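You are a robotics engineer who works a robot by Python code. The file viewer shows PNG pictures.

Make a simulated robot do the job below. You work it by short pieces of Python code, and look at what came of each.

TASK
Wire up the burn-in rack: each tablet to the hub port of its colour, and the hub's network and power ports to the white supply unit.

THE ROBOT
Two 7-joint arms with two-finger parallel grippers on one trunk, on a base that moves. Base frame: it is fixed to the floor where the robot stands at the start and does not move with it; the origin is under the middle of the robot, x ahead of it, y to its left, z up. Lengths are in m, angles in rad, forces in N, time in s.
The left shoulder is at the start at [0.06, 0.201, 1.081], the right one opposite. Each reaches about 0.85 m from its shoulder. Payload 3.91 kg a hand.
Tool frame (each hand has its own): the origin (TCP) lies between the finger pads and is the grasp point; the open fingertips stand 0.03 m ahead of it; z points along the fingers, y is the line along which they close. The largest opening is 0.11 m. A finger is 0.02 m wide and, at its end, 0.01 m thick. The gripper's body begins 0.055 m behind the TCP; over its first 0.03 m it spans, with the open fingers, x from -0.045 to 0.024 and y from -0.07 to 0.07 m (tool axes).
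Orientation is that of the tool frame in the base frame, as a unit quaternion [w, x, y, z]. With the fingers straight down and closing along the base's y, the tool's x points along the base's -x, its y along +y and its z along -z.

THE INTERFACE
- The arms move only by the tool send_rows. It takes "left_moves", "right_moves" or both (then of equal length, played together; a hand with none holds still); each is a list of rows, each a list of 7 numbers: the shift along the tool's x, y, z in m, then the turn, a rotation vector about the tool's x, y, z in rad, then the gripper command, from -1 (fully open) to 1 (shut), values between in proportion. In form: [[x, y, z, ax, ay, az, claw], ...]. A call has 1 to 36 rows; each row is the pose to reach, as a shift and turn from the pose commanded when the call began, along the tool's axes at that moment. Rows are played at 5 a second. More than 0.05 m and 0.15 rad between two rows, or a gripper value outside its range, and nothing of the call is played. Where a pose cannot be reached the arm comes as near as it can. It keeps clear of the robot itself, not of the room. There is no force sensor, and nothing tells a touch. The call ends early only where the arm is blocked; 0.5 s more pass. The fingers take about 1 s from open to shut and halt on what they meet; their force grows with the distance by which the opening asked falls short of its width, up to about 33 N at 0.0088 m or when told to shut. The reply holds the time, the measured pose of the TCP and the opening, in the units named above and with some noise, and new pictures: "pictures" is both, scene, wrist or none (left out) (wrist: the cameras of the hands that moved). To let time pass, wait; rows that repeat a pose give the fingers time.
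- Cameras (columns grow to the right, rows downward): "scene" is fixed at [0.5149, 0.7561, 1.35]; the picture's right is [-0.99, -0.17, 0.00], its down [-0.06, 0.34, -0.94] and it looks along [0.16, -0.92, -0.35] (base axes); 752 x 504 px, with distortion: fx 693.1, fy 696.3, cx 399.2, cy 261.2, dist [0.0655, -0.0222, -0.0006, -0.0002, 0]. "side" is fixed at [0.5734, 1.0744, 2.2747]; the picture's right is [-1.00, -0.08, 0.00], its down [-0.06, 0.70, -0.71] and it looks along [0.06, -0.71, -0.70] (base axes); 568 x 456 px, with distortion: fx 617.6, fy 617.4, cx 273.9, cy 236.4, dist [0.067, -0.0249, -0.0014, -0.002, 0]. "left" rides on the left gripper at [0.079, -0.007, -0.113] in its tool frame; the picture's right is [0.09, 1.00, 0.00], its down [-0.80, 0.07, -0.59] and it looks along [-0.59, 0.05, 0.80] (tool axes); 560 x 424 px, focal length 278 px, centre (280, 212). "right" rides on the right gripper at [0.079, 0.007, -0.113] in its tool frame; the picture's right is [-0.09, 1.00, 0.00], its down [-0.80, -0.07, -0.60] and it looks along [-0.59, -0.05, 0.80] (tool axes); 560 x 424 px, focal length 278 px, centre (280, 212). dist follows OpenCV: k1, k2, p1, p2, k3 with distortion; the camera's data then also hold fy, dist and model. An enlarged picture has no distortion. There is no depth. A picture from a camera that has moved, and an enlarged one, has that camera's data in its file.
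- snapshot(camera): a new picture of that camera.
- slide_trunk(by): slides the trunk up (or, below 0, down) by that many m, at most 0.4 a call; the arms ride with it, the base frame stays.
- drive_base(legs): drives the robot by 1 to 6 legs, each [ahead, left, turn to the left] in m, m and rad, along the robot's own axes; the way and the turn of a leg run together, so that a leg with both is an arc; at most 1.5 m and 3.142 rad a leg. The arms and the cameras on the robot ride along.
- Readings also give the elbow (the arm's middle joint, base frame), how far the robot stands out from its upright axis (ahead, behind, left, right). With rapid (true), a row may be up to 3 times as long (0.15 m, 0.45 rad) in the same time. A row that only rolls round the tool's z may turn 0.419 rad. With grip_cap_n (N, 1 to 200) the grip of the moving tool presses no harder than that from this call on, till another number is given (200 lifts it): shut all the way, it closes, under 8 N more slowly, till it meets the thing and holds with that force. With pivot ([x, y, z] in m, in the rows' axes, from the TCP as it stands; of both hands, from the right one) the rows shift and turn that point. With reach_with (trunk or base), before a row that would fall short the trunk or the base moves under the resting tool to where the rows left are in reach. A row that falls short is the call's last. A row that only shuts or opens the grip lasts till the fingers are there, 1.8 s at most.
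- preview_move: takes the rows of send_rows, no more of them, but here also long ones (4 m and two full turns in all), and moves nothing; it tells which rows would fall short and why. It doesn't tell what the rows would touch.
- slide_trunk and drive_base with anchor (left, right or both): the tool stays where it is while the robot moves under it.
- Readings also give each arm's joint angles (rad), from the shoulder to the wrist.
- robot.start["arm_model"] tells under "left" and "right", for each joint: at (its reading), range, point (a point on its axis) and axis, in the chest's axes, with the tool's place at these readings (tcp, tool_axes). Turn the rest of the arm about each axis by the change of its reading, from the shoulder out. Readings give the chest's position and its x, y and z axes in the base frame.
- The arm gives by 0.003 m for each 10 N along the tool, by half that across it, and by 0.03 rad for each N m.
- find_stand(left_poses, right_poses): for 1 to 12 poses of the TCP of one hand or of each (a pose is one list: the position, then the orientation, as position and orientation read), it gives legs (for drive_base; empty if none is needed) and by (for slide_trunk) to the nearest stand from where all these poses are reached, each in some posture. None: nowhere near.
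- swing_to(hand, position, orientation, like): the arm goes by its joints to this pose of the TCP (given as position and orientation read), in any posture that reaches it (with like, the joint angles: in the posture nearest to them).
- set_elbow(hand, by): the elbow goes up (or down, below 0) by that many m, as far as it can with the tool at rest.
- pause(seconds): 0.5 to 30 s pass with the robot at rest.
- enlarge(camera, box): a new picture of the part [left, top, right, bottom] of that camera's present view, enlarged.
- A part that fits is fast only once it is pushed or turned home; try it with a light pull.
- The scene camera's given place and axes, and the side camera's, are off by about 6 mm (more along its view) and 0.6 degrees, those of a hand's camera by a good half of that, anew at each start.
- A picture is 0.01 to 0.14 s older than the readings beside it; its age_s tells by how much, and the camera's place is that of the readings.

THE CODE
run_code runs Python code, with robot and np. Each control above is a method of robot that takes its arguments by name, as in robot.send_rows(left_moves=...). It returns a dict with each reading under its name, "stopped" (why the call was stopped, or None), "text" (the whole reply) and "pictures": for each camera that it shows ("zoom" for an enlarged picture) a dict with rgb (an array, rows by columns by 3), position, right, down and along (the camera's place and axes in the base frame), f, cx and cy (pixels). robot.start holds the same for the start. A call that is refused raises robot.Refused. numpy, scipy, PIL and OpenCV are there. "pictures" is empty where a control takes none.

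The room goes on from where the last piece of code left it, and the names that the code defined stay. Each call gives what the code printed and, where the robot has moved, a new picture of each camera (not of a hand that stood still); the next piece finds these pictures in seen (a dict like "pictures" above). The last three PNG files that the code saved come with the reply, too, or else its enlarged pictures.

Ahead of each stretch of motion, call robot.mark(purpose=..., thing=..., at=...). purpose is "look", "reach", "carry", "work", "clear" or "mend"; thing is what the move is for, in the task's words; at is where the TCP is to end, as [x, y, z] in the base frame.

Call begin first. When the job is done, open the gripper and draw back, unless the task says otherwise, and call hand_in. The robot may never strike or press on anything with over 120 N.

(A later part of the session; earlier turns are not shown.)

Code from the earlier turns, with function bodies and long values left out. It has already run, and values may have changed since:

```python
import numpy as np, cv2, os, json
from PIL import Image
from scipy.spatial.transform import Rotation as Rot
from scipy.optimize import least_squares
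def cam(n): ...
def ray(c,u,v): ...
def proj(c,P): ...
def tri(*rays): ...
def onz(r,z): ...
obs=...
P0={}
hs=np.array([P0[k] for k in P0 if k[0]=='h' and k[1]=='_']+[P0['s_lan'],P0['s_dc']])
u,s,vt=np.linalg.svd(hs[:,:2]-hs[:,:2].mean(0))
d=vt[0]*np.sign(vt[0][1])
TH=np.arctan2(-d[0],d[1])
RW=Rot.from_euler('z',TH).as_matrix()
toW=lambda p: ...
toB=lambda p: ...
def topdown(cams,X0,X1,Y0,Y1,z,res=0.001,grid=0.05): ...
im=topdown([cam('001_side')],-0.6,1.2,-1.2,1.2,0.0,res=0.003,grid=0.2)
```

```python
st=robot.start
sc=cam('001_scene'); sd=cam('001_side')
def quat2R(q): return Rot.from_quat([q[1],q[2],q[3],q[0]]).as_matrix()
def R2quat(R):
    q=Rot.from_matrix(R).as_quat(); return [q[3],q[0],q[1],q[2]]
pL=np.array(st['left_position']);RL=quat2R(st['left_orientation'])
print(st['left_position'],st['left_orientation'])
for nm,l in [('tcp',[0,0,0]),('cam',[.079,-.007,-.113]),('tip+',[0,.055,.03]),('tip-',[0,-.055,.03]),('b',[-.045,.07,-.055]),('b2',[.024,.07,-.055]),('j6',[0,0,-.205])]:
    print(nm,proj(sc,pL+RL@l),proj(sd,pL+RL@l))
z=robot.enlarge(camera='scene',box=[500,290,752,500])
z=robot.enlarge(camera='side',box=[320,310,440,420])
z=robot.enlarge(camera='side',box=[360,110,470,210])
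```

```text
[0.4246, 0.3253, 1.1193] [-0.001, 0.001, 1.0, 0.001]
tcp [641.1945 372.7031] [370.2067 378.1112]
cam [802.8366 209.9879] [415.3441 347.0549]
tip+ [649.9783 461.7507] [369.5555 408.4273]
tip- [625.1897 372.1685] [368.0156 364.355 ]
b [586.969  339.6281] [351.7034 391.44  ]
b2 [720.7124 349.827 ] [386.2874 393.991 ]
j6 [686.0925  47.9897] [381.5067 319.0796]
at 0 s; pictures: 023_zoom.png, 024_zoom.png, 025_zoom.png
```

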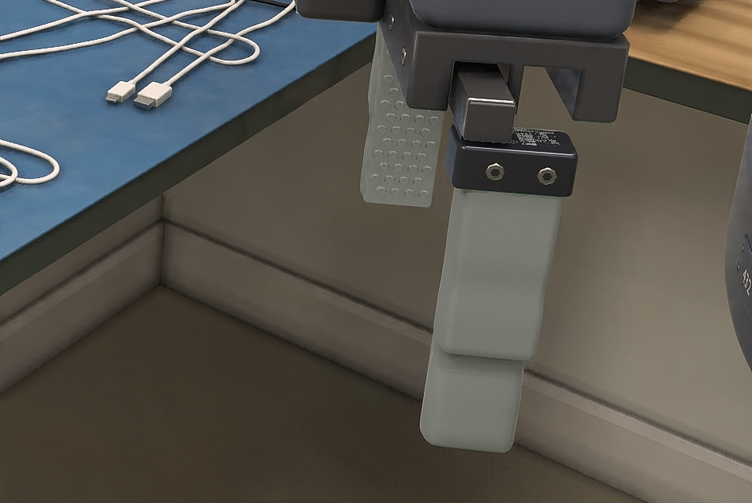

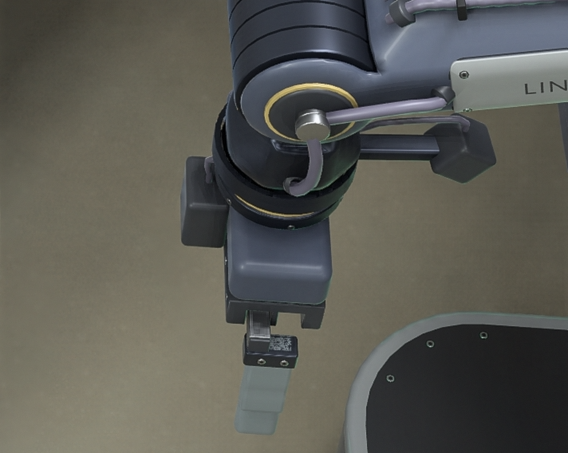

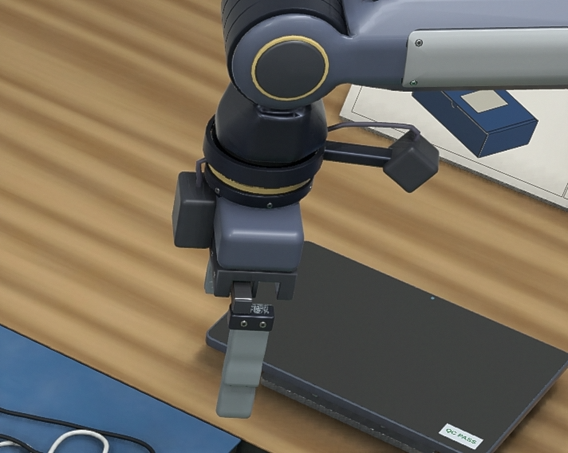

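```python
AM=robot.start['arm_model']
def fk(h,q,full=False):
    m=AM[h]; R=np.eye(3); t=np.zeros(3); pts=[];axs=[]
    for i in range(7):
        p=R@np.array(m['point'][i])+t; a=R@np.array(m['axis'][i]); a/=np.linalg.norm(a)
        pts.append(p);axs.append(a)
        Ri=Rot.from_rotvec(a*(q[i]-m['at'][i])).as_matrix()
        R=Ri@R; t=Ri@(t-p)+p
    P=R@np.array(m['tcp'])+t; Rt=R@np.array(m['tool_axes']).T
    if full: return P,Rt,np.array(pts),np.array(axs)
    return P,Rt
def ik(h,P,Rt,q0,iters=60,ns=0.05,qn=None):
    m=AM[h]; lo,hi=np.array(m['range']).T; q=np.array(q0,float)
    qn=np.array(m['at']) if qn is None else qn
    for it in range(iters):
        p,R,pts,axs=fk(h,q,True)
        e=np.r_[P-p,0.3*Rot.from_matrix(Rt@R.T).as_rotvec()]
        J=np.r_[np.cross(axs,p-pts).T,0.3*axs.T]
        Jp=J.T@np.linalg.inv(J@J.T+1e-4*np.eye(6))
        g=-((q-(lo+hi)/2)/((hi-lo)/2))**5*3-(q-qn)*0.3
        dq=Jp@e+(np.eye(7)-Jp@J)@g*ns*(it<iters-8)
        s=np.abs(dq).max()
        if s>0.2: dq*=0.2/s
        q=np.clip(q+dq,lo,hi)
    p,R,pts,axs=fk(h,q,True)
    return q,np.linalg.norm(P-p),np.linalg.norm(Rot.from_matrix(Rt@R.T).as_rotvec()),min((q-lo).min(),(hi-q).min()),pts
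d2r=np.pi/180
def Rx(a): return Rot.from_euler('x',a).as_matrix()
def Ry(a): return Rot.from_euler('y',a).as_matrix()
def Rz(a): return Rot.from_euler('z',a).as_matrix()
def tool(beta,yaw=0,roll=0):
    # W frame; plug axis = yaw direction; beta lean above horizontal; roll>0 takes the wrist to the right (-Y)
    b=beta*d2r
    R=np.array([[-np.sin(b),0,-np.cos(b)],[0,1,0],[np.cos(b),0,-np.sin(b)]]).T
    return Rz(yaw*d2r)@Rx(roll*d2r)@R
ZT=0.83
def test(h,G,R,base,zc=1.081,off=0.022,q0=None):
    P=np.array(G)-R[:,2]*off-np.array([base[0],base[1],zc])
    q,e,er,mg,pts=ik(h,P,R,AM[h]['at'] if q0 is None else q0)
    return q,e,er,mg,pts[3]+[base[0],base[1],zc],pts[5]+[base[0],base[1],zc]
for base,zc in [((0.15,0.25),1.081),((0.2,0.25),1.0),((0.15,0.25),0.9)]:
    print(base,zc)
    for nm,h,G,R in [('H0','right',(0.853,0.423,0.86),tool(50)),('H7','right',(0.853,0.077,0.86),tool(50)),
        ('T0','right',(0.863,0.422,0.972),tool(50,0,90)),('T7','right',(0.863,0.075,0.972),tool(50,0,90)),
        ('T0l','left',(0.863,0.422,0.972),tool(50,0,-90)),('T7l','left',(0.863,0.075,0.972),tool(50,0,-90)),
        ('hoB','right',(0.70,0.3,0.91),tool(50,0,30)),('hoA','left',(0.72,0.3,0.91),tool(90,0,-60)),
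        ('p1','left',(0.665,0.34,0.84),tool(90,-115)),('p5','left',(0.66,0.315,0.84),tool(90,105)),('p2','left',(0.815,0.29,0.84),tool(90,10)),('p7','left',(0.83,-0.115,0.84),tool(90,0)),
        ('c1','right',(0.645,0.375,0.835),tool(50,-115)),('c5','right',(0.70,0.305,0.835),tool(50,105)),('c1l','left',(0.645,0.375,0.835),tool(50,-115)),]:
        q,e,er,mg,el,wr=test(h,G,R,base,zc)
        print('  ',nm,h,np.round(q,2),'e %.3f %.2f m %.2f'%(e,er,mg),'el',np.round(el,2),'wr',np.round(wr,2))
```

```text
(0.15, 0.25) 1.081
   H0 right [-0.58  1.59  0.04  0.56 -1.01  0.79  1.12] e 0.000 0.00 m 0.47 el [0.49 0.22 1.14] wr [0.71 0.42 1.03]
   H7 right [-0.24  1.06 -0.36  1.38 -0.84  0.08  0.86] e 0.000 0.00 m 1.00 el [0.49 0.06 1.26] wr [0.71 0.08 1.03]
   T0 right [ 0.25  1.83  1.4   1.08 -0.3  -0.03 -0.07] e 0.000 0.00 m 0.23 el [0.52 0.   0.97] wr [0.72 0.25 0.97]
   T7 right [ 0.69  1.23  0.72  1.18  0.99  0.73 -0.78] e 0.000 0.00 m 0.83 el [ 0.45 -0.18  1.12] wr [ 0.72 -0.1   0.97]
   T0l left [ 0.63  1.19  0.59  1.18  1.13  0.79 -0.83] e 0.000 0.00 m 0.87 el [0.46 0.67 1.14] wr [0.72 0.6  0.97]
   T7l left [ 0.25  1.84  1.41  1.08 -0.11 -0.03 -0.28] e 0.000 0.00 m 0.22 el [0.52 0.49 0.97] wr [0.72 0.25 0.97]
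   hoB right [-0.65  0.91 -0.31  1.88 -0.08 -0.32  0.69] e 0.000 0.00 m 0.77 el [0.42 0.13 1.33] wr [0.55 0.21 1.06]
   hoA left [ 0.33  1.06  0.36  1.31  0.46  0.96 -0.43] e 0.000 0.00 m 1.00 el [0.49 0.6  1.2 ] wr [0.72 0.5  1.02]
   p1 left [-0.04  0.97  0.26  1.53 -0.75  0.89 -1.26] e 0.000 0.00 m 1.08 el [0.49 0.51 1.26] wr [0.66 0.34 1.07]
   p5 left [-0.64  1.08 -0.59  1.52  0.26  0.76  1.94] e 0.000 0.00 m 0.98 el [0.45 0.34 1.29] wr [0.66 0.32 1.07]
   p2 left [-0.25  1.43 -0.07  0.53 -0.28  1.28  0.51] e 0.000 0.00 m 0.49 el [0.53 0.39 1.16] wr [0.82 0.29 1.07]
   p7 left [-0.62  2.06 -0.06  0.03 -0.49  2.01 -0.4 ] e 0.372 1.34 m 0.00 el [0.45 0.23 0.99] wr [0.67 0.03 0.9 ]
   c1 right [-0.7   2.06  0.05  0.03 -0.69  2.01  2.43] e 0.100 0.35 m 0.00 el [0.44 0.28 1.  ] wr [0.64 0.5  0.91]
   c5 right [ 0.18  1.34  0.67  1.15 -0.39  0.94 -1.47] e 0.000 0.00 m 0.72 el [ 0.53 -0.03  1.14] wr [0.74 0.16 1.01]
   c1l left [ 0.5   1.12  0.6   1.36 -0.31  1.11 -1.89] e 0.000 0.00 m 0.89 el [0.47 0.64 1.17] wr [0.71 0.51 1.01]
(0.2, 0.25) 1.0
   H0 right [-0.65  1.31  0.08  0.9  -1.09  0.83  1.27] e 0.000 0.00 m 0.75 el [0.52 0.2  1.15] wr [0.71 0.42 1.03]
   H7 right [-0.22  0.77 -0.19  1.61 -1.21  0.23  1.12] e 0.000 0.00 m 1.04 el [0.49 0.01 1.25] wr [0.71 0.08 1.03]
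   T0 right [ 0.24  1.5   1.16  1.38 -0.27 -0.28  0.29] e 0.000 0.00 m 0.56 el [ 0.59 -0.03  1.  ] wr [0.72 0.25 0.97]
   T7 right [ 0.7   0.92  0.63  1.47  1.25  0.75 -0.86] e 0.000 0.00 m 1.14 el [ 0.46 -0.18  1.13] wr [ 0.72 -0.1   0.97]
   T0l left [ 0.6   0.88  0.47  1.48  1.38  0.83 -0.9 ] e 0.000 0.00 m 1.17 el [0.47 0.66 1.15] wr [0.72 0.6  0.97]
   T7l left [ 0.24  1.53  1.2   1.38 -0.19 -0.27  0.15] e 0.000 0.00 m 0.53 el [0.59 0.53 0.98] wr [0.72 0.25 0.97]
   hoB right [-0.97  0.7  -0.55  2.03 -0.28 -0.19  1.01] e 0.000 0.00 m 0.62 el [0.38 0.13 1.31] wr [0.55 0.21 1.06]
   hoA left [ 0.29  0.78  0.33  1.55  0.58  0.96 -0.42] e 0.000 0.00 m 1.04 el [0.49 0.6  1.2 ] wr [0.72 0.5  1.02]
   p1 left [-0.08  0.73  0.31  1.71 -0.66  0.97 -1.23] e 0.000 0.00 m 0.94 el [0.48 0.52 1.24] wr [0.66 0.34 1.07]
   p5 left [-0.8   0.83 -0.63  1.7   0.16  0.84  2.04] e 0.000 0.00 m 0.95 el [0.43 0.36 1.28] wr [0.66 0.32 1.07]
   p2 left [-0.33  1.12 -0.07  0.92 -0.28  1.22  0.59] e 0.000 0.00 m 0.78 el [0.55 0.41 1.17] wr [0.82 0.29 1.07]
   p7 left [-0.77  2.06  0.02  0.03 -0.44  2.01 -0.07] e 0.353 1.15 m 0.00 el [0.47 0.2  0.92] wr [ 0.67 -0.03  0.84]
   c1 right [-0.83  1.66 -0.36  0.33 -0.14  2.01  2.74] e 0.012 0.06 m 0.00 el [0.49 0.29 1.06] wr [0.71 0.51 1.01]
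   c5 right [ 0.19  1.1   0.71  1.42 -0.34  0.89 -1.35] e 0.000 0.00 m 0.96 el [ 0.55 -0.06  1.13] wr [0.74 0.16 1.01]
   c1l left [ 0.52  0.84  0.61  1.61 -0.18  1.1  -1.86] e 0.000 0.00 m 0.91 el [0.48 0.65 1.17] wr [0.71 0.51 1.01]
(0.15, 0.25) 0.9
   H0 right [-0.65  1.39  0.14  0.39 -0.91  1.09  0.85] e 0.000 0.00 m 0.36 el [0.47 0.22 1.03] wr [0.71 0.42 1.03]
   H7 right [-0.06  0.73  0.14  1.31 -0.88  0.59  0.63] e 0.000 0.00 m 1.27 el [ 0.43 -0.03  1.14] wr [0.71 0.08 1.03]
   T0 right [ 0.07  1.3   1.08  1.12  0.06 -0.07  0.21] e 0.000 0.00 m 0.76 el [ 0.53 -0.    0.98] wr [0.72 0.25 0.97]
   T7 right [ 0.58  0.86  0.67  1.21  1.03  0.72 -0.44] e 0.000 0.00 m 1.18 el [ 0.42 -0.16  1.06] wr [ 0.72 -0.1   0.97]
   T0l left [ 0.48  0.82  0.48  1.22  1.19  0.8  -0.5 ] e 0.000 0.00 m 1.18 el [0.43 0.64 1.08] wr [0.72 0.6  0.97]
   T7l left [ 0.07  1.32  1.11  1.11  0.24 -0.08 -0.  ] e 0.000 0.00 m 0.74 el [0.54 0.5  0.97] wr [0.72 0.25 0.97]
   hoB right [-0.54  0.51  0.    1.76 -0.89  0.29  1.4 ] e 0.000 0.00 m 0.89 el [0.35 0.03 1.21] wr [0.55 0.21 1.06]
   hoA left [ 0.18  0.75  0.32  1.25  0.52  1.19 -0.15] e 0.000 0.00 m 0.82 el [0.43 0.58 1.12] wr [0.72 0.5  1.02]
   p1 left [-0.16  0.68  0.29  1.4  -0.53  1.28 -1.4 ] e 0.000 0.00 m 0.73 el [0.42 0.51 1.16] wr [0.66 0.34 1.07]
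   p5 left [-0.72  0.75 -0.55  1.39  0.03  1.18  2.1 ] e 0.000 0.00 m 0.82 el [0.38 0.39 1.18] wr [0.66 0.32 1.07]
   p2 left [-0.33  1.36 -0.06  0.1  -0.28  1.78  0.45] e 0.000 0.00 m 0.07 el [0.52 0.37 1.  ] wr [0.82 0.29 1.07]
   p7 left [-0.72  2.06 -0.01  0.03 -0.46  2.01 -0.27] e 0.444 1.28 m 0.00 el [0.43 0.21 0.82] wr [ 0.64 -0.01  0.73]
   c1 right [-0.78  1.89  0.05  0.03 -0.74  2.01  2.34] e 0.163 0.41 m 0.00 el [0.44 0.3  0.88] wr [0.65 0.53 0.85]
   c5 right [ 0.06  1.03  0.7   1.11 -0.23  1.19 -1.35] e 0.000 0.00 m 0.82 el [ 0.5  -0.03  1.06] wr [0.74 0.16 1.01]
   c1l left [ 0.36  0.77  0.56  1.33 -0.06  1.39 -1.82] e 0.000 0.00 m 0.62 el [0.43 0.61 1.1 ] wr [0.71 0.51 1.01]
at 0 s; pictures: none, as the robot has not moved
```

```python
for i in range(4):
    r=robot.snapshot(camera='right'); p=r['pictures']['right']; print([k for k in r.keys()],p['position'],p['right'],p['along'])
print(r['text'])
z=robot.enlarge(camera='right',box=[50,70,290,290])
z=robot.enlarge(camera='right',box=[350,135,470,235])
z=robot.enlarge(camera='left',box=[0,210,120,360])
```

```text
['stopped', 'text', 'taken', 'pictures'] [ 0.2474 -0.2945  1.2852] [ 0.0886  0.9961 -0.0007] [ 0.5917 -0.0532 -0.8044]
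['stopped', 'text', 'taken', 'pictures'] [ 0.2474 -0.2945  1.2852] [ 0.0886  0.9961 -0.0007] [ 0.5917 -0.0532 -0.8044]
['stopped', 'text', 'taken', 'pictures'] [ 0.2474 -0.2945  1.2852] [ 0.0886  0.9961 -0.0007] [ 0.5917 -0.0532 -0.8044]
['stopped', 'text', 'taken', 'pictures'] [ 0.2474 -0.2945  1.2852] [ 0.0886  0.9961 -0.0007] [ 0.5917 -0.0532 -0.8044]
taken
at 0 s; pictures: 030_zoom.png, 031_zoom.png, 032_zoom.png
```

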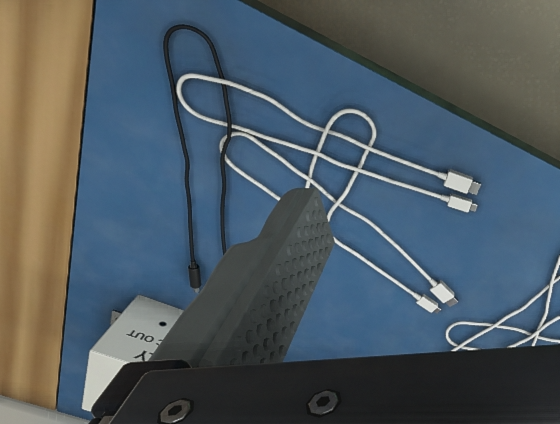

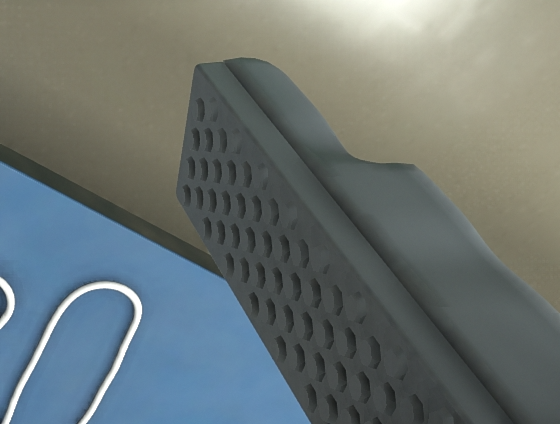

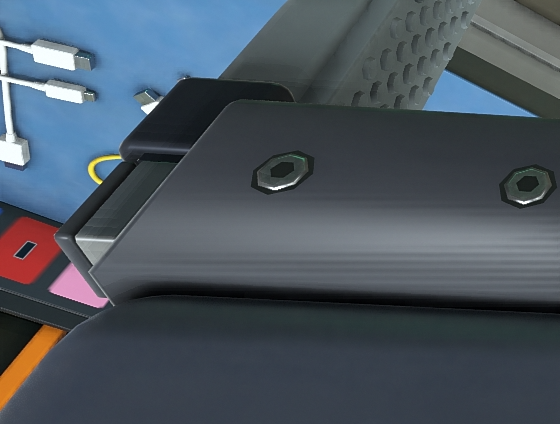

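```python
LOG=[]
last=dict(robot.start)
def meas(h,r=None):
    r=r or last
    return toW(np.array(r[h+'_position'])), RW.T@quat2R(r[h+'_orientation'])
def show(r):
    s='t=%.1f stopped=%s'%(r['time_s'],r['stopped'])
    for h in ['left','right']:
        p,R=meas(h,r); s+='\n %s W%s z%s w=%.4f q=%s'%(h,np.round(p,4),np.round(R[:,2],3),r[h+'_grip_width'],np.round(r[h+'_joint angles'],2))
    print(s)
D=toB([0.22,0.25,0])[:2]-np.array(last['robot x, y, heading'][:2]); th=TH-last['robot x, y, heading'][2]
V=np.array([[np.sin(th),-(1-np.cos(th))],[1-np.cos(th),np.sin(th)]])/th
v=np.linalg.solve(V,D); print(v,th)
robot.mark(purpose='reach',thing='cables on the bench in front of the burn-in rack',at=list(toB([0.645,0.575,1.02])))
r=robot.drive_base(legs=[[float(v[0]),float(v[1]),float(th)]]); last=r; print(r['text'])
print(toW(np.r_[r['robot x, y, heading'][:2],0]))
```

```text
[0.285  0.1763] -0.5920892714741114
time_s: 2.6
left_position: [0.8612, 0.1165, 1.1189]
left_orientation: [-0.002, 0.291, 0.957, 0.0]
left_grip_width: 0.1099
left_joint angles: [0.021, 0.18, -0.086, 1.588, -0.342, 1.351, -0.033]
left_elbow: [0.6023, 0.2792, 1.3951]
right_position: [0.426, -0.3522, 1.1715]
right_orientation: [-0.001, 0.292, 0.956, 0.001]
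right_grip_width: 0.11
right_joint angles: [0.309, -0.143, 0.288, 1.775, -0.311, 1.499, -0.002]
right_elbow: [0.1683, -0.1754, 1.4001]
trunk travel left (down, up): [-0.525, 0.065]
robot x, y, heading: [0.3224, 0.0826, -0.587]
stands out: [0.471, 0.287, 0.397, 0.373]
chest position: [0.3249, 0.0797, 1.0805]
chest axes: [[0.8307, -0.5567, -0.0014], [0.5567, 0.8307, -0.0001], [0.0012, -0.0007, 1.0]]
[0.2212 0.2487 0.    ]
at 3 s; pictures: scene, right, left, side
```

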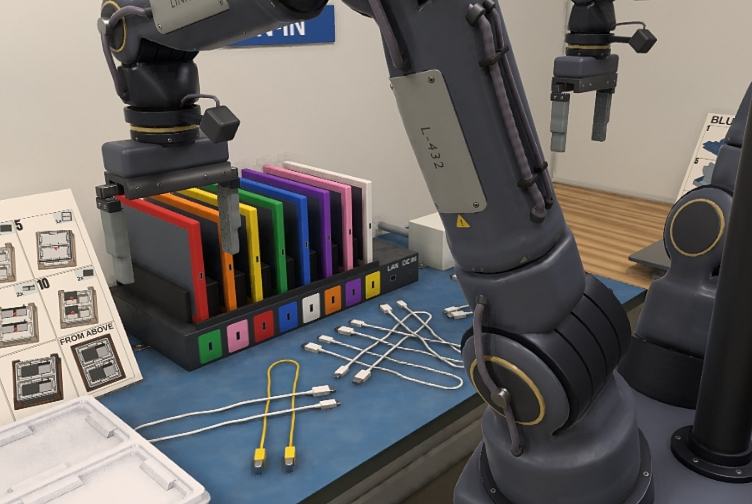

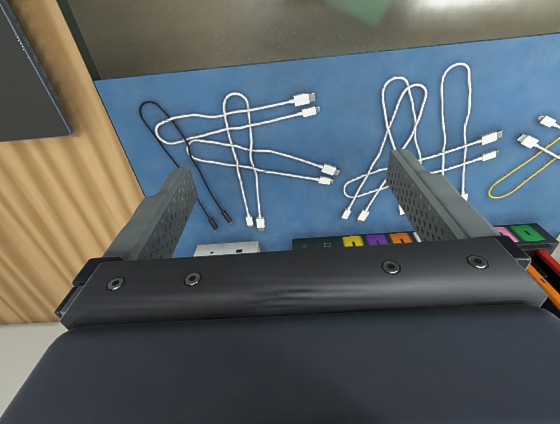

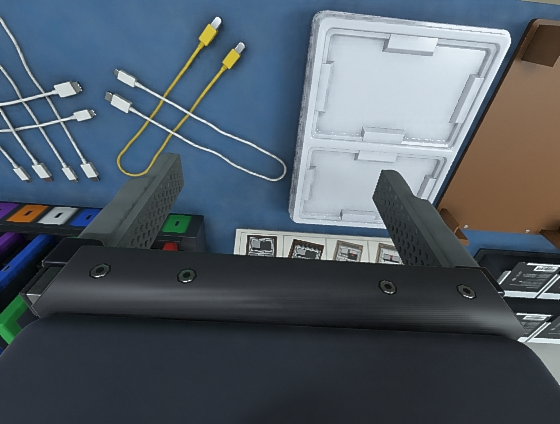

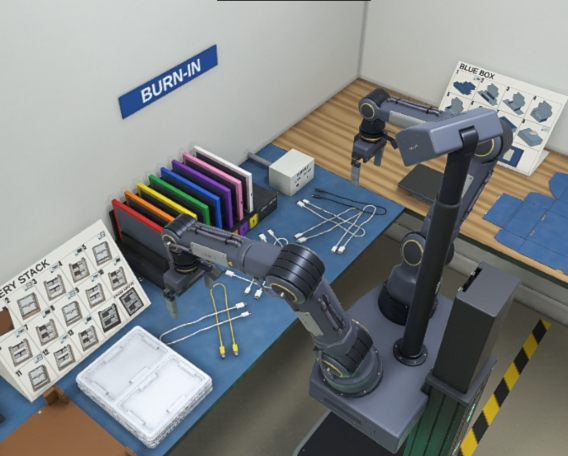

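```python
import glob
def lastzoom():
    return int(os.path.basename(sorted(glob.glob('pics/*_zoom.json'),key=lambda s:int(os.path.basename(s).split('_')[0]))[-1]).split('_')[0])
POSE_ID=[1]
def mkcam(d,name,pid):
    c={k:(np.array(v,float) if k in('position','right','down','along') else v) for k,v in d.items()}
    R=np.c_[c['right'],c['down'],c['along']]; U,_,Vt=np.linalg.svd(R); R=U@Vt
    c['Rn']=RW.T@R; c['pn']=toW(c['position']); c['name']=name; c['pid']=pid
    return c
CAL={k:np.zeros(6) for k in ['left','right','scene','side']}
PN={}
def cpose(c,cal=None,pn=None):
    x=(cal or CAL)[c['name']]
    R=c['Rn']@Rot.from_rotvec(x[3:]).as_matrix(); p=c['pn']+c['Rn']@x[:3]
    n=(pn if pn is not None else PN).get((c['name'],c['pid']))
    if n is not None:
        p=p+n[:3]; R=Rot.from_rotvec(n[3:]).as_matrix()@R
    return p,R
def cW(c):
    p,R=cpose(c); d=dict(c); d['position']=p; d['right'],d['down'],d['along']=R.T
    return d
def pj(c,P): return proj(cW(c),P)
def ry(c,u,v): return ray(cW(c),u,v)
def snap(name):
    return mkcam(robot.snapshot(camera=name)['pictures'][name],name,POSE_ID[0])
def zoombox(name,box):
    c=mkcam(robot.enlarge(camera=name,box=[int(round(b)) for b in box])['pictures']['zoom'],name,POSE_ID[0]); return c
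def zoomat(full,P,k=6.0):
    H,Wd=full['rgb'].shape[:2]; u,v=pj(full,P); w=Wd/k/2; h=H/k/2
    u=np.clip(u,w,Wd-w); v=np.clip(v,h,H-h)
    return zoombox(full['name'],[u-w,v-h,u+w,v+h])
def rect(c,O,ex,ey,hx,hy,res):
    # picture right = ex, picture down = ey, centred on O
    xs=np.arange(-hx,hx+res/2,res); ys=np.arange(-hy,hy+res/2,res)
    X,Y=np.meshgrid(xs,ys); P=np.array(O)+X.reshape(-1,1)*np.array(ex)+Y.reshape(-1,1)*np.array(ey)
    uv=pj(c,P).astype(np.float32).reshape(len(ys),len(xs),2)
    return cv2.remap(c['rgb'],uv[...,0]-PXO,uv[...,1]-PXO,cv2.INTER_LINEAR)
PXO=0.0
def tile(ims,cols=4,labels=None):
    h=max(i.shape[0] for i in ims); w=max(i.shape[1] for i in ims); rows=(len(ims)+cols-1)//cols
    out=np.zeros((rows*(h+4),min(cols,len(ims))*(w+4),3),np.uint8)
    for k,i in enumerate(ims):
        r,cc=divmod(k,cols); i=np.ascontiguousarray(i.copy())
        if labels: cv2.putText(i,str(labels[k]),(3,13),0,0.45,(255,255,0),1)
        out[r*(h+4):r*(h+4)+i.shape[0],cc*(w+4):cc*(w+4)+i.shape[1]]=i
    return out
def save(im,n='a.png'): Image.fromarray(im).save(n)
FE={k:toW(v) for k,v in P0.items()}
fl=snap('left'); fr=snap('right')
Z1={}
for f,ks in [(fl,['h_green','h_blue','h_white','h_orange','h_purple']),(fr,['h_green','h_pink','h_orange','h_purple','h_yellow','h_lan','h_dc','s_lan','s_dc'])]:
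    for k in ks: Z1[f['name'],k]=zoomat(f,FE[k])
save(tile([rect(c,FE[k[1]],[0,-1,0],[0,0,-1],0.025,0.025,0.00025) for k,c in Z1.items()],5,[k[0][0]+' '+k[1] for k in Z1]))
for h,f in [('left',fl),('right',fr)]:
    p,R=meas(h); print(h,R.T@(f['pn']-p),'\n',R.T@f['Rn'])
```

```text
left [ 0.0805 -0.009  -0.1121] 
 [[ 0.0859 -0.7997 -0.5942]
 [ 0.9963  0.0683  0.052 ]
 [-0.0009 -0.5965  0.8026]]
right [ 0.0796  0.0085 -0.1137] 
 [[-0.0861 -0.8011 -0.5923]
 [ 0.9963 -0.0686 -0.0522]
 [ 0.0012 -0.5946  0.804 ]]
at 3 s; pictures: a.png
```

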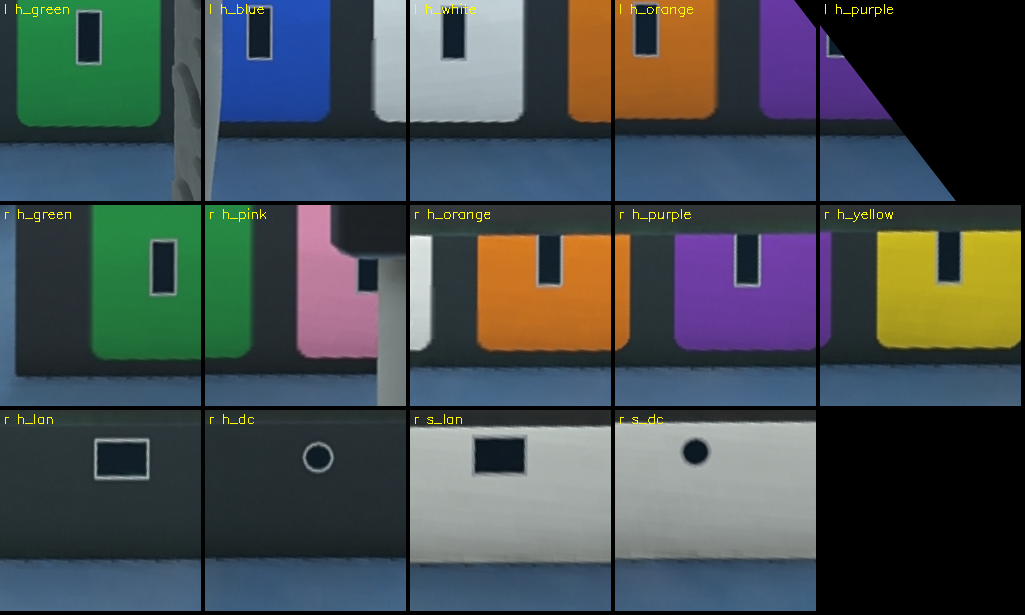

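```python
PXO=0.5
M0={}
for h,sg in [('left',-1),('right',1)]:
    c0=mkcam(robot.start['pictures'][h],h,0)
    Rm=[];pm=[]
    for c,r in [(c0,robot.start),(fl if h=='left' else fr,last)]:
        p,R=meas(h,r); Rm.append(R.T@c['Rn']); pm.append(R.T@(c['pn']-p))
    M0[h]=(np.mean(pm,0),Rot.from_matrix(Rm).mean().as_matrix()); print(h,pm,Rot.from_matrix(Rm).as_rotvec())
# nominal mount, mirrored
al=np.array([-0.5925,0.053,0.8038]); rt=np.array([0.0885,0.9961,0.0]); al/=np.linalg.norm(al); rt-=al*(rt@al); rt/=np.linalg.norm(rt)
MR=np.c_[rt,np.cross(al,rt),al]
S=np.diag([1,-1,1])
MOUNT={'left':(np.array([0.079,-0.007,-0.113]),MR),'right':(np.array([0.079,0.007,-0.113]),S@MR@np.diag([-1,1,1]))}
def tcp_from(c):
    pm,Rm=MOUNT[c['name']]; R=c['Rn']@Rm.T; return c['pn']-R@pm,R
FZ={}
ims=[]
for f in [fl,fr]:
    p,R=tcp_from(f); print(f['name'],p,meas(f['name'])[0])
    for s in (-1,1):
        z=zoomat(f,p+R@[0,s*0.055,0.02]); FZ[f['name'],s,0.11]=z
        ims.append(rect(z,p+R@[0,s*0.055,0.015],R[:,0],R[:,2],0.018,0.025,0.0001))
save(tile(ims,4))
save(tile([z['rgb'] for z in FZ.values()],2),'b.png')
```

```text
left [array([ 0.0798, -0.0056, -0.1116]), array([ 0.0805, -0.009 , -0.1121])] [[-0.5135 -0.4715  1.4238]
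 [-0.5164 -0.4725  1.4303]]
right [array([ 0.0799,  0.0092, -0.114 ]), array([ 0.0796,  0.0085, -0.1137])] [[-0.4824 -0.528   1.597 ]
 [-0.4812 -0.5266  1.5948]]
left [0.6477 0.5758 1.1181] [0.649  0.578  1.1189]
right [ 0.5495 -0.0524  1.1722] [ 0.5501 -0.0539  1.1715]
at 3 s; pictures: a.png, b.png
```

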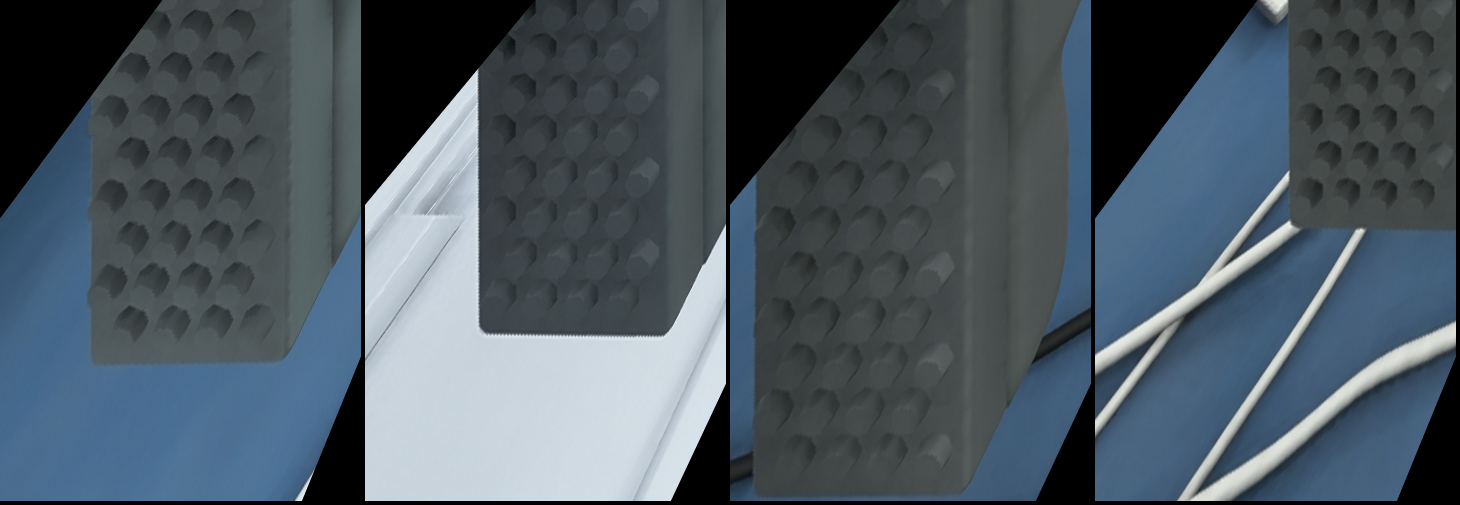

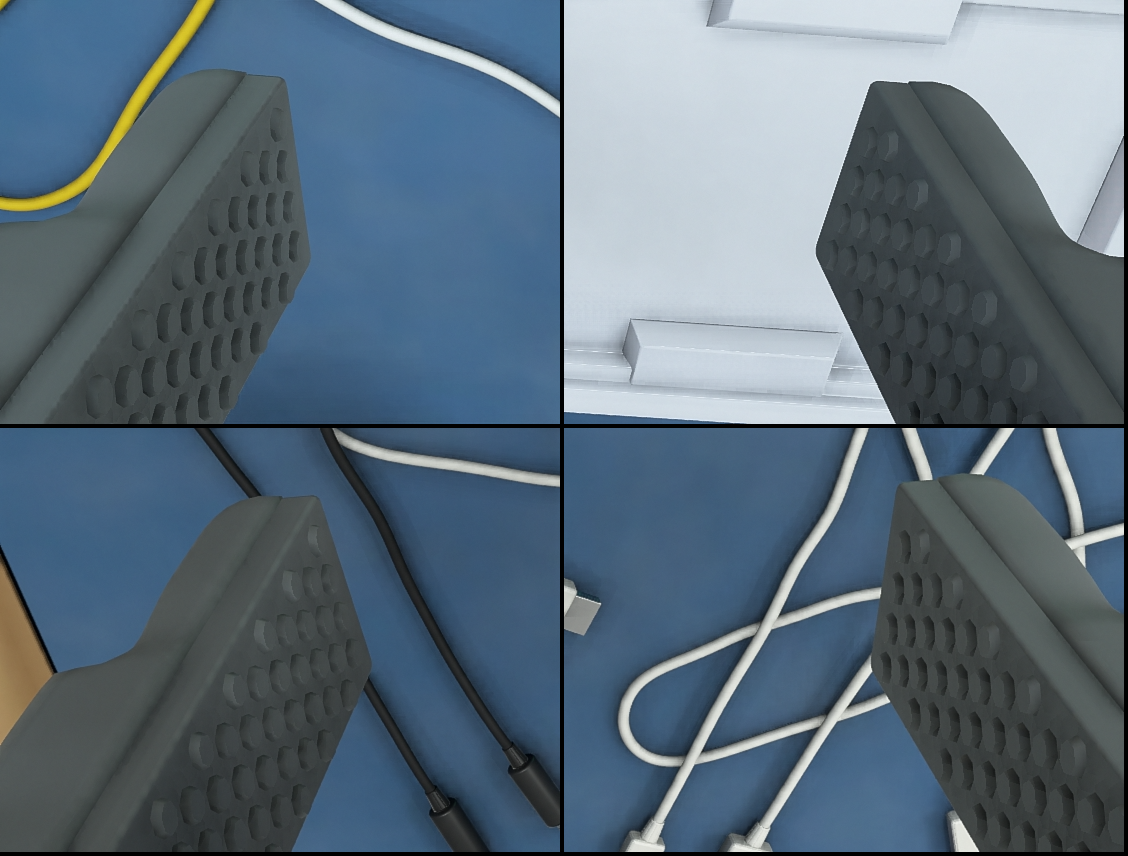

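```python
HUB=['green','pink','red','blue','white','orange','purple','yellow']; TAB=['red','orange','yellow','green','blue','purple','pink','white']
def ptype(k):
    if k.endswith('lan'): return 'lan'
    if k.endswith('dc'): return 'dc'
    return 'A' if k[0]=='h' else 'C'
PD={'A':(0.0053,0.0126),'C':(0.0033,0.0088),'lan':(0.0124,0.0088),'dc':(0.0062,0.0062)}
def templ(t,res):
    w,h=PD[t]; rim=0.0006; nx=int((w/2+rim)/res); ny=int((h/2+rim)/res)
    X,Y=np.meshgrid(np.arange(-nx,nx+1)*res,np.arange(-ny,ny+1)*res)
    d=np.hypot(X,Y)-w/2 if t=='dc' else np.maximum(abs(X)-w/2,abs(Y)-h/2)
    T=np.clip(d/(2*res)+.5,0,1).astype(np.float32); M=(d<=rim).astype(np.float32)
    return T,M
def findport(c,k,P=None,sr=0.006,res=0.0001):
    P=FE[k] if P is None else P; t=ptype(k); T,M=templ(t,res)
    hx=(T.shape[1]//2+int(sr/res))*res; hy=(T.shape[0]//2+int(sr/res))*res
    im=rect(c,P,[0,-1,0],[0,0,-1],hx,hy,res); g=np.minimum(im.min(2),110).astype(np.float32)
    s=cv2.matchTemplate(g,T,cv2.TM_CCOEFF_NORMED,mask=M); s[~np.isfinite(s)]=0
    j,i=np.unravel_index(s.argmax(),s.shape)
    m=(s>s.max()-0.02); m[:max(0,j-8)]=0;m[j+9:]=0;m[:,:max(0,i-8)]=0;m[:,i+9:]=0
    wj=(s-(s.max()-0.02))*m; J,I=np.indices(s.shape); j=(J*wj).sum()/wj.sum(); i=(I*wj).sum()/wj.sum()
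    dx=(i+T.shape[1]//2)*res-hx; dy=(j+T.shape[0]//2)*res-hy
    Q=np.array(P)+[0,-dx,-dy]
    return Q,float(s.max()),pj(c,Q)
OBS=[]
def light(c): return {k:v for k,v in c.items() if k!='rgb'}
def addport(c,k,P=None,sr=0.006,thr=0.7,sig=1.0):
    Q,s,uv=findport(c,k,P,sr)
    if s>thr: OBS.append((light(c),k,uv,sig))
    return Q,s
ims=[];lb=[]
for k,(a,b) in obs.items():
    if k[1]!='_': continue
    for o,nm in ((a,'scene'),(b,'side')):
        c=mkcam(cam(o[0]),nm,0); r_=ry(c,o[1],o[2]); Pp=r_[0]+r_[1]*(FE[k][0]-r_[0][0])/r_[1][0]
        Q,s=addport(c,k,Pp,0.002,0.5); ims.append(rect(c,Q,[0,-1,0],[0,0,-1],0.009,0.009,0.00015)); lb.append('%s %.2f'%(k,s))
for (h,k),dd in {('left','h_green'):(3,15.5),('left','h_blue'):(11.5,16.5),('left','h_white'):(14,17),('left','h_orange'):(17,17.5),('right','h_green'):(-15.5,9.5),('right','h_lan'):(-5.5,13),('right','h_dc'):(-3,13),('right','s_lan'):(2.5,14),('right','s_dc'):(5,14.5)}.items():
    c=Z1[h,k]; Q,s=addport(c,k,FE[k]+np.array([0,dd[0],dd[1]])/1000,0.003); ims.append(rect(c,Q,[0,-1,0],[0,0,-1],0.009,0.009,0.00015)); lb.append('%s %.2f'%(k,s))
save(tile(ims,10,lb)); print(len(OBS))
```

```text
49
at 3 s; pictures: a.png
```

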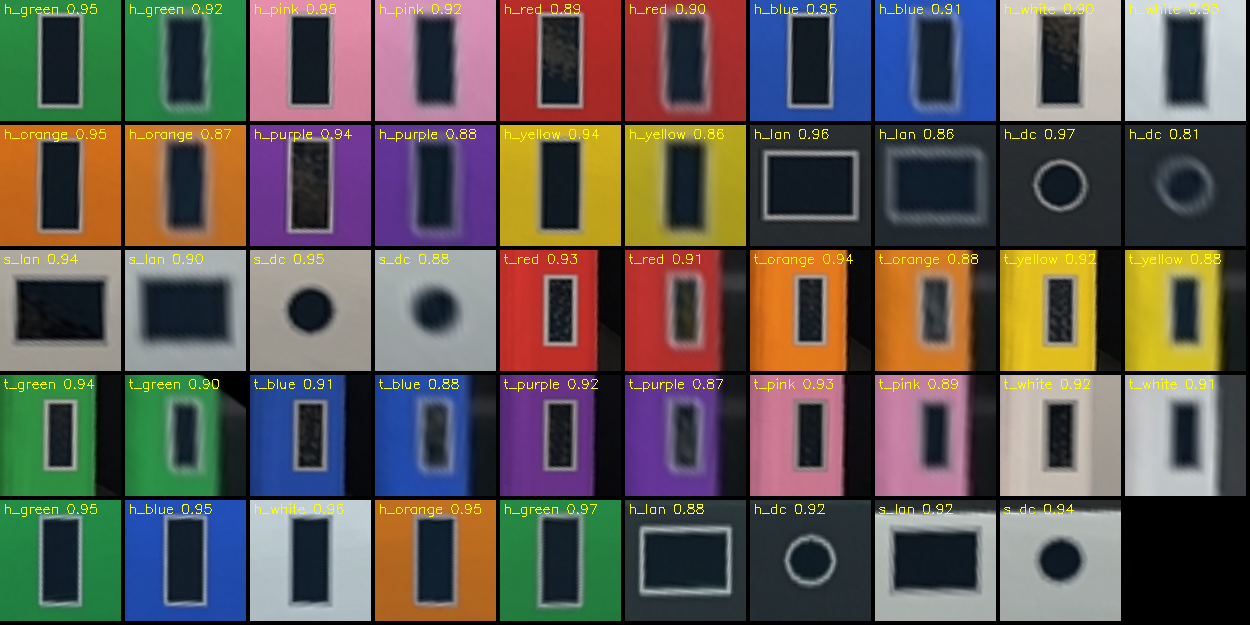

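```python
FOBS=[]  # (cam, hand-cam-for-pose, side, width, xsign, uv)
for (h,s),(n,f) in {('left',-1):((286,75.5),(310.5,260.5)),('left',1):((308,79.5),(251,254.5)),('right',-1):((318.5,65.5),(372.5,241)),('right',1):((336,51.5),(307,241))}.items():
    c=light(FZ[h,s,0.11]); FOBS+= [(c,s,0.11,1,np.array(n)),(c,s,0.11,-1,np.array(f))]
FG=np.array([0.01,0.0,0.03])  # pad half width, y offset of visible pad plane, tip z
def ba(verbose=True,pose_sig=(0.00015,0.0003)):
    global FG
    names=list(CAL); feats=sorted({o[1] for o in OBS}); poses=sorted({(o[0]['name'],o[0]['pid']) for o in OBS if o[0]['name'] in('left','right')})
    x0=np.r_[np.concatenate([CAL[n] for n in names]),FG,np.concatenate([FE[k] for k in feats]),np.concatenate([PN.get(p,np.zeros(6)) for p in poses])]
    fi={k:i for i,k in enumerate(feats)}; pi={k:i for i,k in enumerate(poses)}; ni={k:i for i,k in enumerate(names)}
    def nrm(c,uv):
        o,d=ray(dict(c,position=np.zeros(3),right=np.eye(3)[0],down=np.eye(3)[1],along=np.eye(3)[2]),*uv); return d[:2]/d[2]
    oRn=np.array([o[0]['Rn'] for o in OBS]); opn=np.array([o[0]['pn'] for o in OBS]); oxy=np.array([nrm(o[0],o[2]) for o in OBS])
    oc=np.array([ni[o[0]['name']] for o in OBS]); of=np.array([fi[o[1]] for o in OBS]); op=np.array([pi.get((o[0]['name'],o[0]['pid']),-1) for o in OBS])
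    ow=np.array([o[0]['f']/0.8/o[3] for o in OBS])
    fxy=np.array([nrm(o[0],o[4]) for o in FOBS])
    def unpack(x):
        return x[:24].reshape(4,6),x[24:27],x[27:27+3*len(feats)].reshape(-1,3),x[27+3*len(feats):].reshape(-1,6)
    def res(x,parts=False):
        cal,fg,F,pn=unpack(x); pn0=np.r_[pn,np.zeros((1,6))]
        dR=Rot.from_rotvec(cal[:,3:]).as_matrix()
        R=Rot.from_rotvec(pn0[:,3:]).as_matrix()[op]@oRn@dR[oc]; p=opn+np.einsum('nij,nj->ni',oRn,cal[oc,:3])+pn0[op,:3]
        q=np.einsum('nji,nj->ni',R,F[of]-p); r1=(q[:,:2]/q[:,2:]-oxy)*ow[:,None]
        r2=[]
        for (c,s,w,xs,uv),xy in zip(FOBS,fxy):
            pm,Rm=MOUNT[c['name']]; i=ni[c['name']]
            qq=dR[i].T@(Rm.T@(np.array([xs*fg[0],s*(w/2+fg[1]),fg[2]])-pm)-cal[i,:3]); r2.append((qq[:2]/qq[2]-xy)*c['f']/2.0)
        r3=[cal[:2,:3].ravel()/0.0035,cal[:2,3:].ravel()/0.006,cal[2:,:3].ravel()/0.008,cal[2:,3:].ravel()/0.01,(fg-[0.01,0.0005,0.03])/[0.0005,0.001,0.0005],pn[:,:3].ravel()/pose_sig[0],pn[:,3:].ravel()/pose_sig[1]]
        H=F[[fi['h_'+k] for k in HUB]]; T=F[[fi['t_'+k] for k in TAB]]; O=F[[fi[k] for k in('h_lan','h_dc','s_lan','s_dc')]]
        r4=[np.diff(H,2,axis=0).ravel()/0.00003,np.diff(H[:,2])/0.00002,np.diff(T[:,2])/0.00005,np.diff(T,2,axis=0)[:,:2].ravel()/0.0006,np.diff(O[:,2])/0.0002]
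        dirn=(H[0]-H[-1])/np.linalg.norm(H[0]-H[-1]); nn=np.array([dirn[1],-dirn[0],0]); r4.append((O[:2]-H[-1])@nn/0.0002)
        if parts: return r1,np.array(r2)
        return np.concatenate([r1.ravel(),np.ravel(r2)]+r3+r4)
    s=least_squares(res,x0,x_scale=0.001,loss='soft_l1',f_scale=3.0)
    cal,FG,F,pn=unpack(s.x)
    for n in names: CAL[n]=cal[ni[n]]
    for k in feats: FE[k]=F[fi[k]]
    for k in poses: PN[k]=pn[pi[k]]
    r1,r2=res(s.x,True); C=np.linalg.pinv(s.jac.T@s.jac); sd=np.sqrt(np.diag(C))
    if verbose:
        for n in names: print(n,np.round(CAL[n]*1000,2),'sd',np.round(sd[ni[n]*6:ni[n]*6+6]*1000,2),'rms',np.round(np.sqrt((r1[oc==ni[n]]**2).mean()),2))
        print('FG',FG*1000,'finger rms',np.sqrt((r2**2).mean()).round(2),'pose noise',np.round(np.sqrt((pn**2).mean(0))*1000,2))
        for k in ['h_green','h_yellow','h_lan','h_dc','s_lan','s_dc','t_red','t_white']: print(k,np.round(FE[k],5),'sd',np.round(sd[27+3*fi[k]:30+3*fi[k]]*1000,2))
    return r1,r2
r1,r2=ba(); print(np.round(r2,1).T)
```

```text
left [-0.31 -1.05  2.01  1.33 -2.87  1.46] sd [0.46 0.81 1.83 4.5  2.49 1.27] rms 0.18
right [ -3.21   0.61   1.09   0.52 -11.71   2.75] sd [0.44 0.69 1.84 3.59 2.37 1.2 ] rms 0.33
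scene [-0.28 -2.61  4.81 -1.42 -2.94 -5.52] sd [3.91 5.14 2.55 3.62 2.75 3.43] rms 0.43
side [ 2.16 -0.54 -1.38  3.7  -5.44 -1.31] sd [5.74 6.83 4.32 3.27 2.72 2.65] rms 0.2
FG [ 9.9553  1.2019 29.9528] finger rms 0.44 pose noise [0.   0.   0.   0.01 0.   0.02]
h_green [0.8879 0.4147 0.8491] sd [2.08 0.56 2.7 ]
h_yellow [0.8872 0.0646 0.849 ] sd [2.1  0.97 2.7 ]
h_lan [0.8871 0.0097 0.8471] sd [2.1  0.93 2.67]
h_dc [ 0.887  -0.0373  0.8472] sd [2.13 1.05 2.69]
s_lan [ 0.8885 -0.1818  0.8475] sd [2.31 1.58 2.72]
s_dc [ 0.8885 -0.2422  0.8475] sd [2.39 1.87 2.74]
t_red [0.8941 0.4145 0.9644] sd [2.23 0.88 2.59]
t_white [0.8932 0.0646 0.9643] sd [2.32 1.32 2.59]
[[-0.2  0.4  0.4 -0.6 -0.6  0.5 -0.3  0.4]
 [-0.7  0.5  0.3 -0.1  0.4 -0.6  0.3 -0.2]]
at 3 s; pictures: none, as the robot has not moved
```

```python
robot.mark(purpose='reach',thing='cables on the bench in front of the burn-in rack',at=list(toB([0.648,0.576,0.99])))
fl0,fr0=fl,fr
r=robot.slide_trunk(by=-0.13); last=r; POSE_ID[0]+=1; show(r)
fl=snap('left'); fr=snap('right')
for a,b in [(fl0,fl),(fr0,fr)]:
    print(b['pn']-a['pn'],Rot.from_matrix(b['Rn']@a['Rn'].T).as_rotvec(),tcp_from(b)[0])
def inview(f,P,margin=4):
    c=cW(f); 
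    if (np.array(P)-c['position'])@c['along']<0.03: return False
    u,v=proj(c,P); H,Wd=f['rgb'].shape[:2]
    return margin<u<Wd-margin and margin<v<(H-margin if f['name'] in('scene','side') else 300)
def collect(f,keys=None,thr=0.86,sr=0.004,add=True):
    out=[]
    for k in keys or [k for k in FE if k[1]=='_']:
        if not inview(f,FE[k]): continue
        c=zoomat(f,FE[k]); Q,s,uv=findport(c,k,None,sr)
        if s>thr:
            if add: OBS.append((light(c),k,uv,max(1.0,np.linalg.norm(FE[k]-c['pn'])**-1*0.3)))
            out.append((k,round(s,2),tuple(np.round((Q-FE[k])[1:]*1000,2).tolist())))
    return out
print(collect(fl)); print(collect(fr))
save(tile([fl['rgb'],fr['rgb']],2))
```

```text
t=4.7 stopped=None
 left W[0.6474 0.576  0.9892] z[-0.002 -0.001 -1.   ] w=0.1099 q=[ 0.03  0.18 -0.08  1.6  -0.34  1.35 -0.03]
 right W[ 0.5509 -0.0524  1.0431] z[-0.002  0.001 -1.   ] w=0.1100 q=[ 0.32 -0.14  0.29  1.78 -0.31  1.49 -0.  ]
[ 0.0003 -0.0006 -0.1293] [0.0012 0.0008 0.0033] [0.6478 0.5756 0.9888]
[-0.0002 -0.0005 -0.1286] [-0.001  -0.0018 -0.0007] [ 0.5495 -0.053   1.0437]
[]
[('h_pink', 0.94, (-1.55, 1.68))]
at 5 s; pictures: scene, right, left, side, a.png
```

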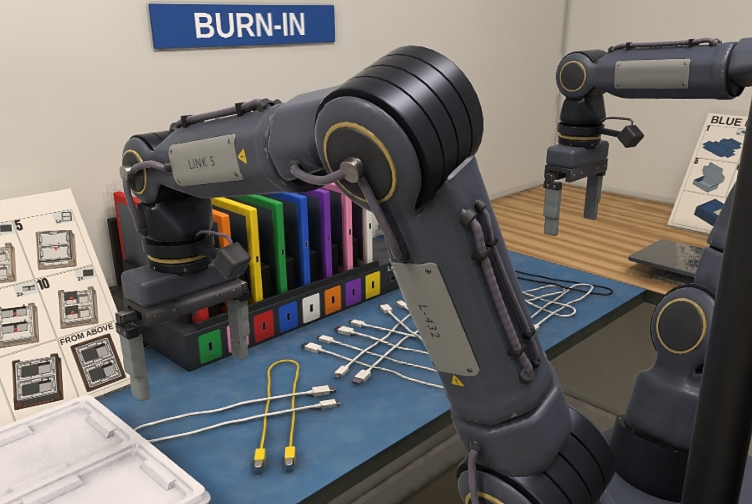

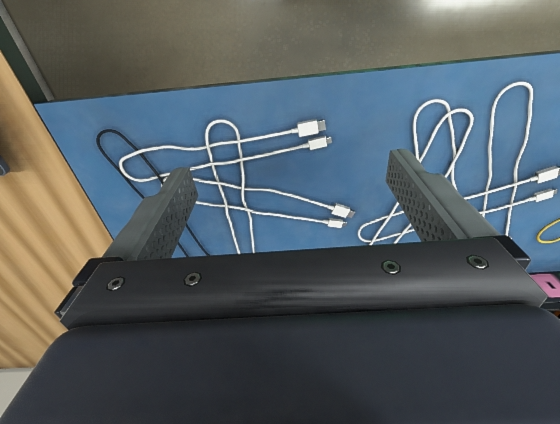

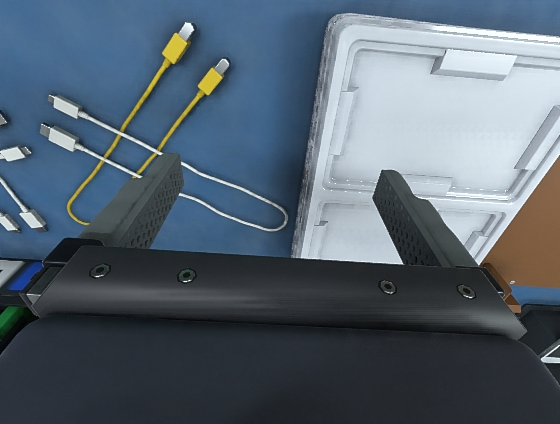

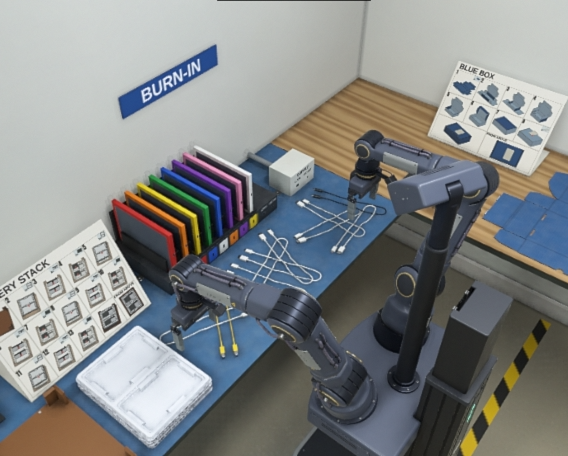

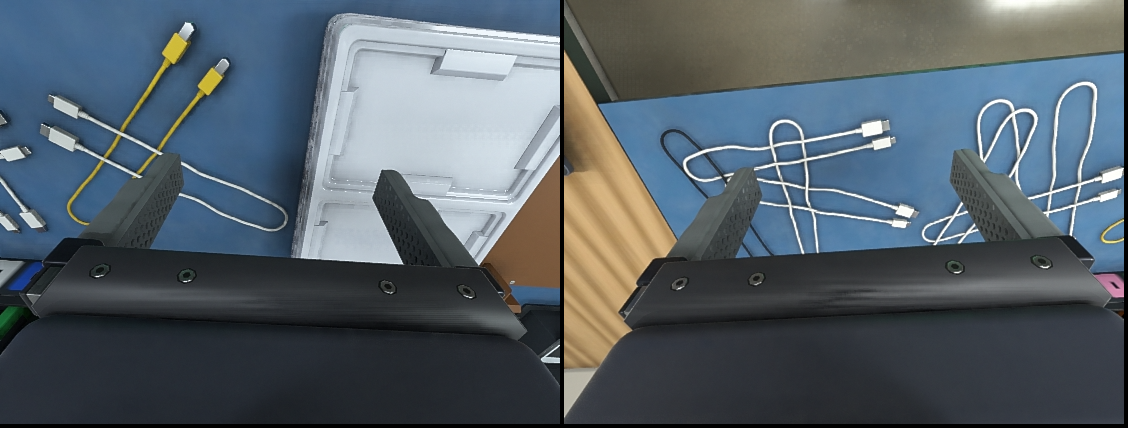

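```python
ZT=0.821
def at_px(f,u,v,z): return onz(ry(f,u,v),z)
pl={'c1A':at_px(fl,62,138,ZT+.006),'c1C':at_px(fl,65,105,ZT+.006),'L1':at_px(fl,179,45,ZT+.012),'L2':at_px(fl,214,77,ZT+.012)}
ZP={k:zoomat(fl,p) for k,p in pl.items()}
pr={'c8A':at_px(fr,310,128,ZT+.006),'c6A':at_px(fr,342,211,ZT+.006)}
ZP.update({k:zoomat(fr,p) for k,p in pr.items()}); pl.update(pr); print(pl)
save(tile([z['rgb'] for z in ZP.values()],3,list(ZP)))
```

```text
{'c1A': array([0.6956, 0.3565, 0.827 ]), 'c1C': array([0.6617, 0.3714, 0.827 ]), 'L1': array([0.6016, 0.4871, 0.833 ]), 'L2': array([0.6234, 0.5147, 0.833 ]), 'c8A': array([ 0.5913, -0.0276,  0.827 ]), 'c6A': array([0.7193, 0.015 , 0.827 ])}
at 5 s; pictures: a.png
```

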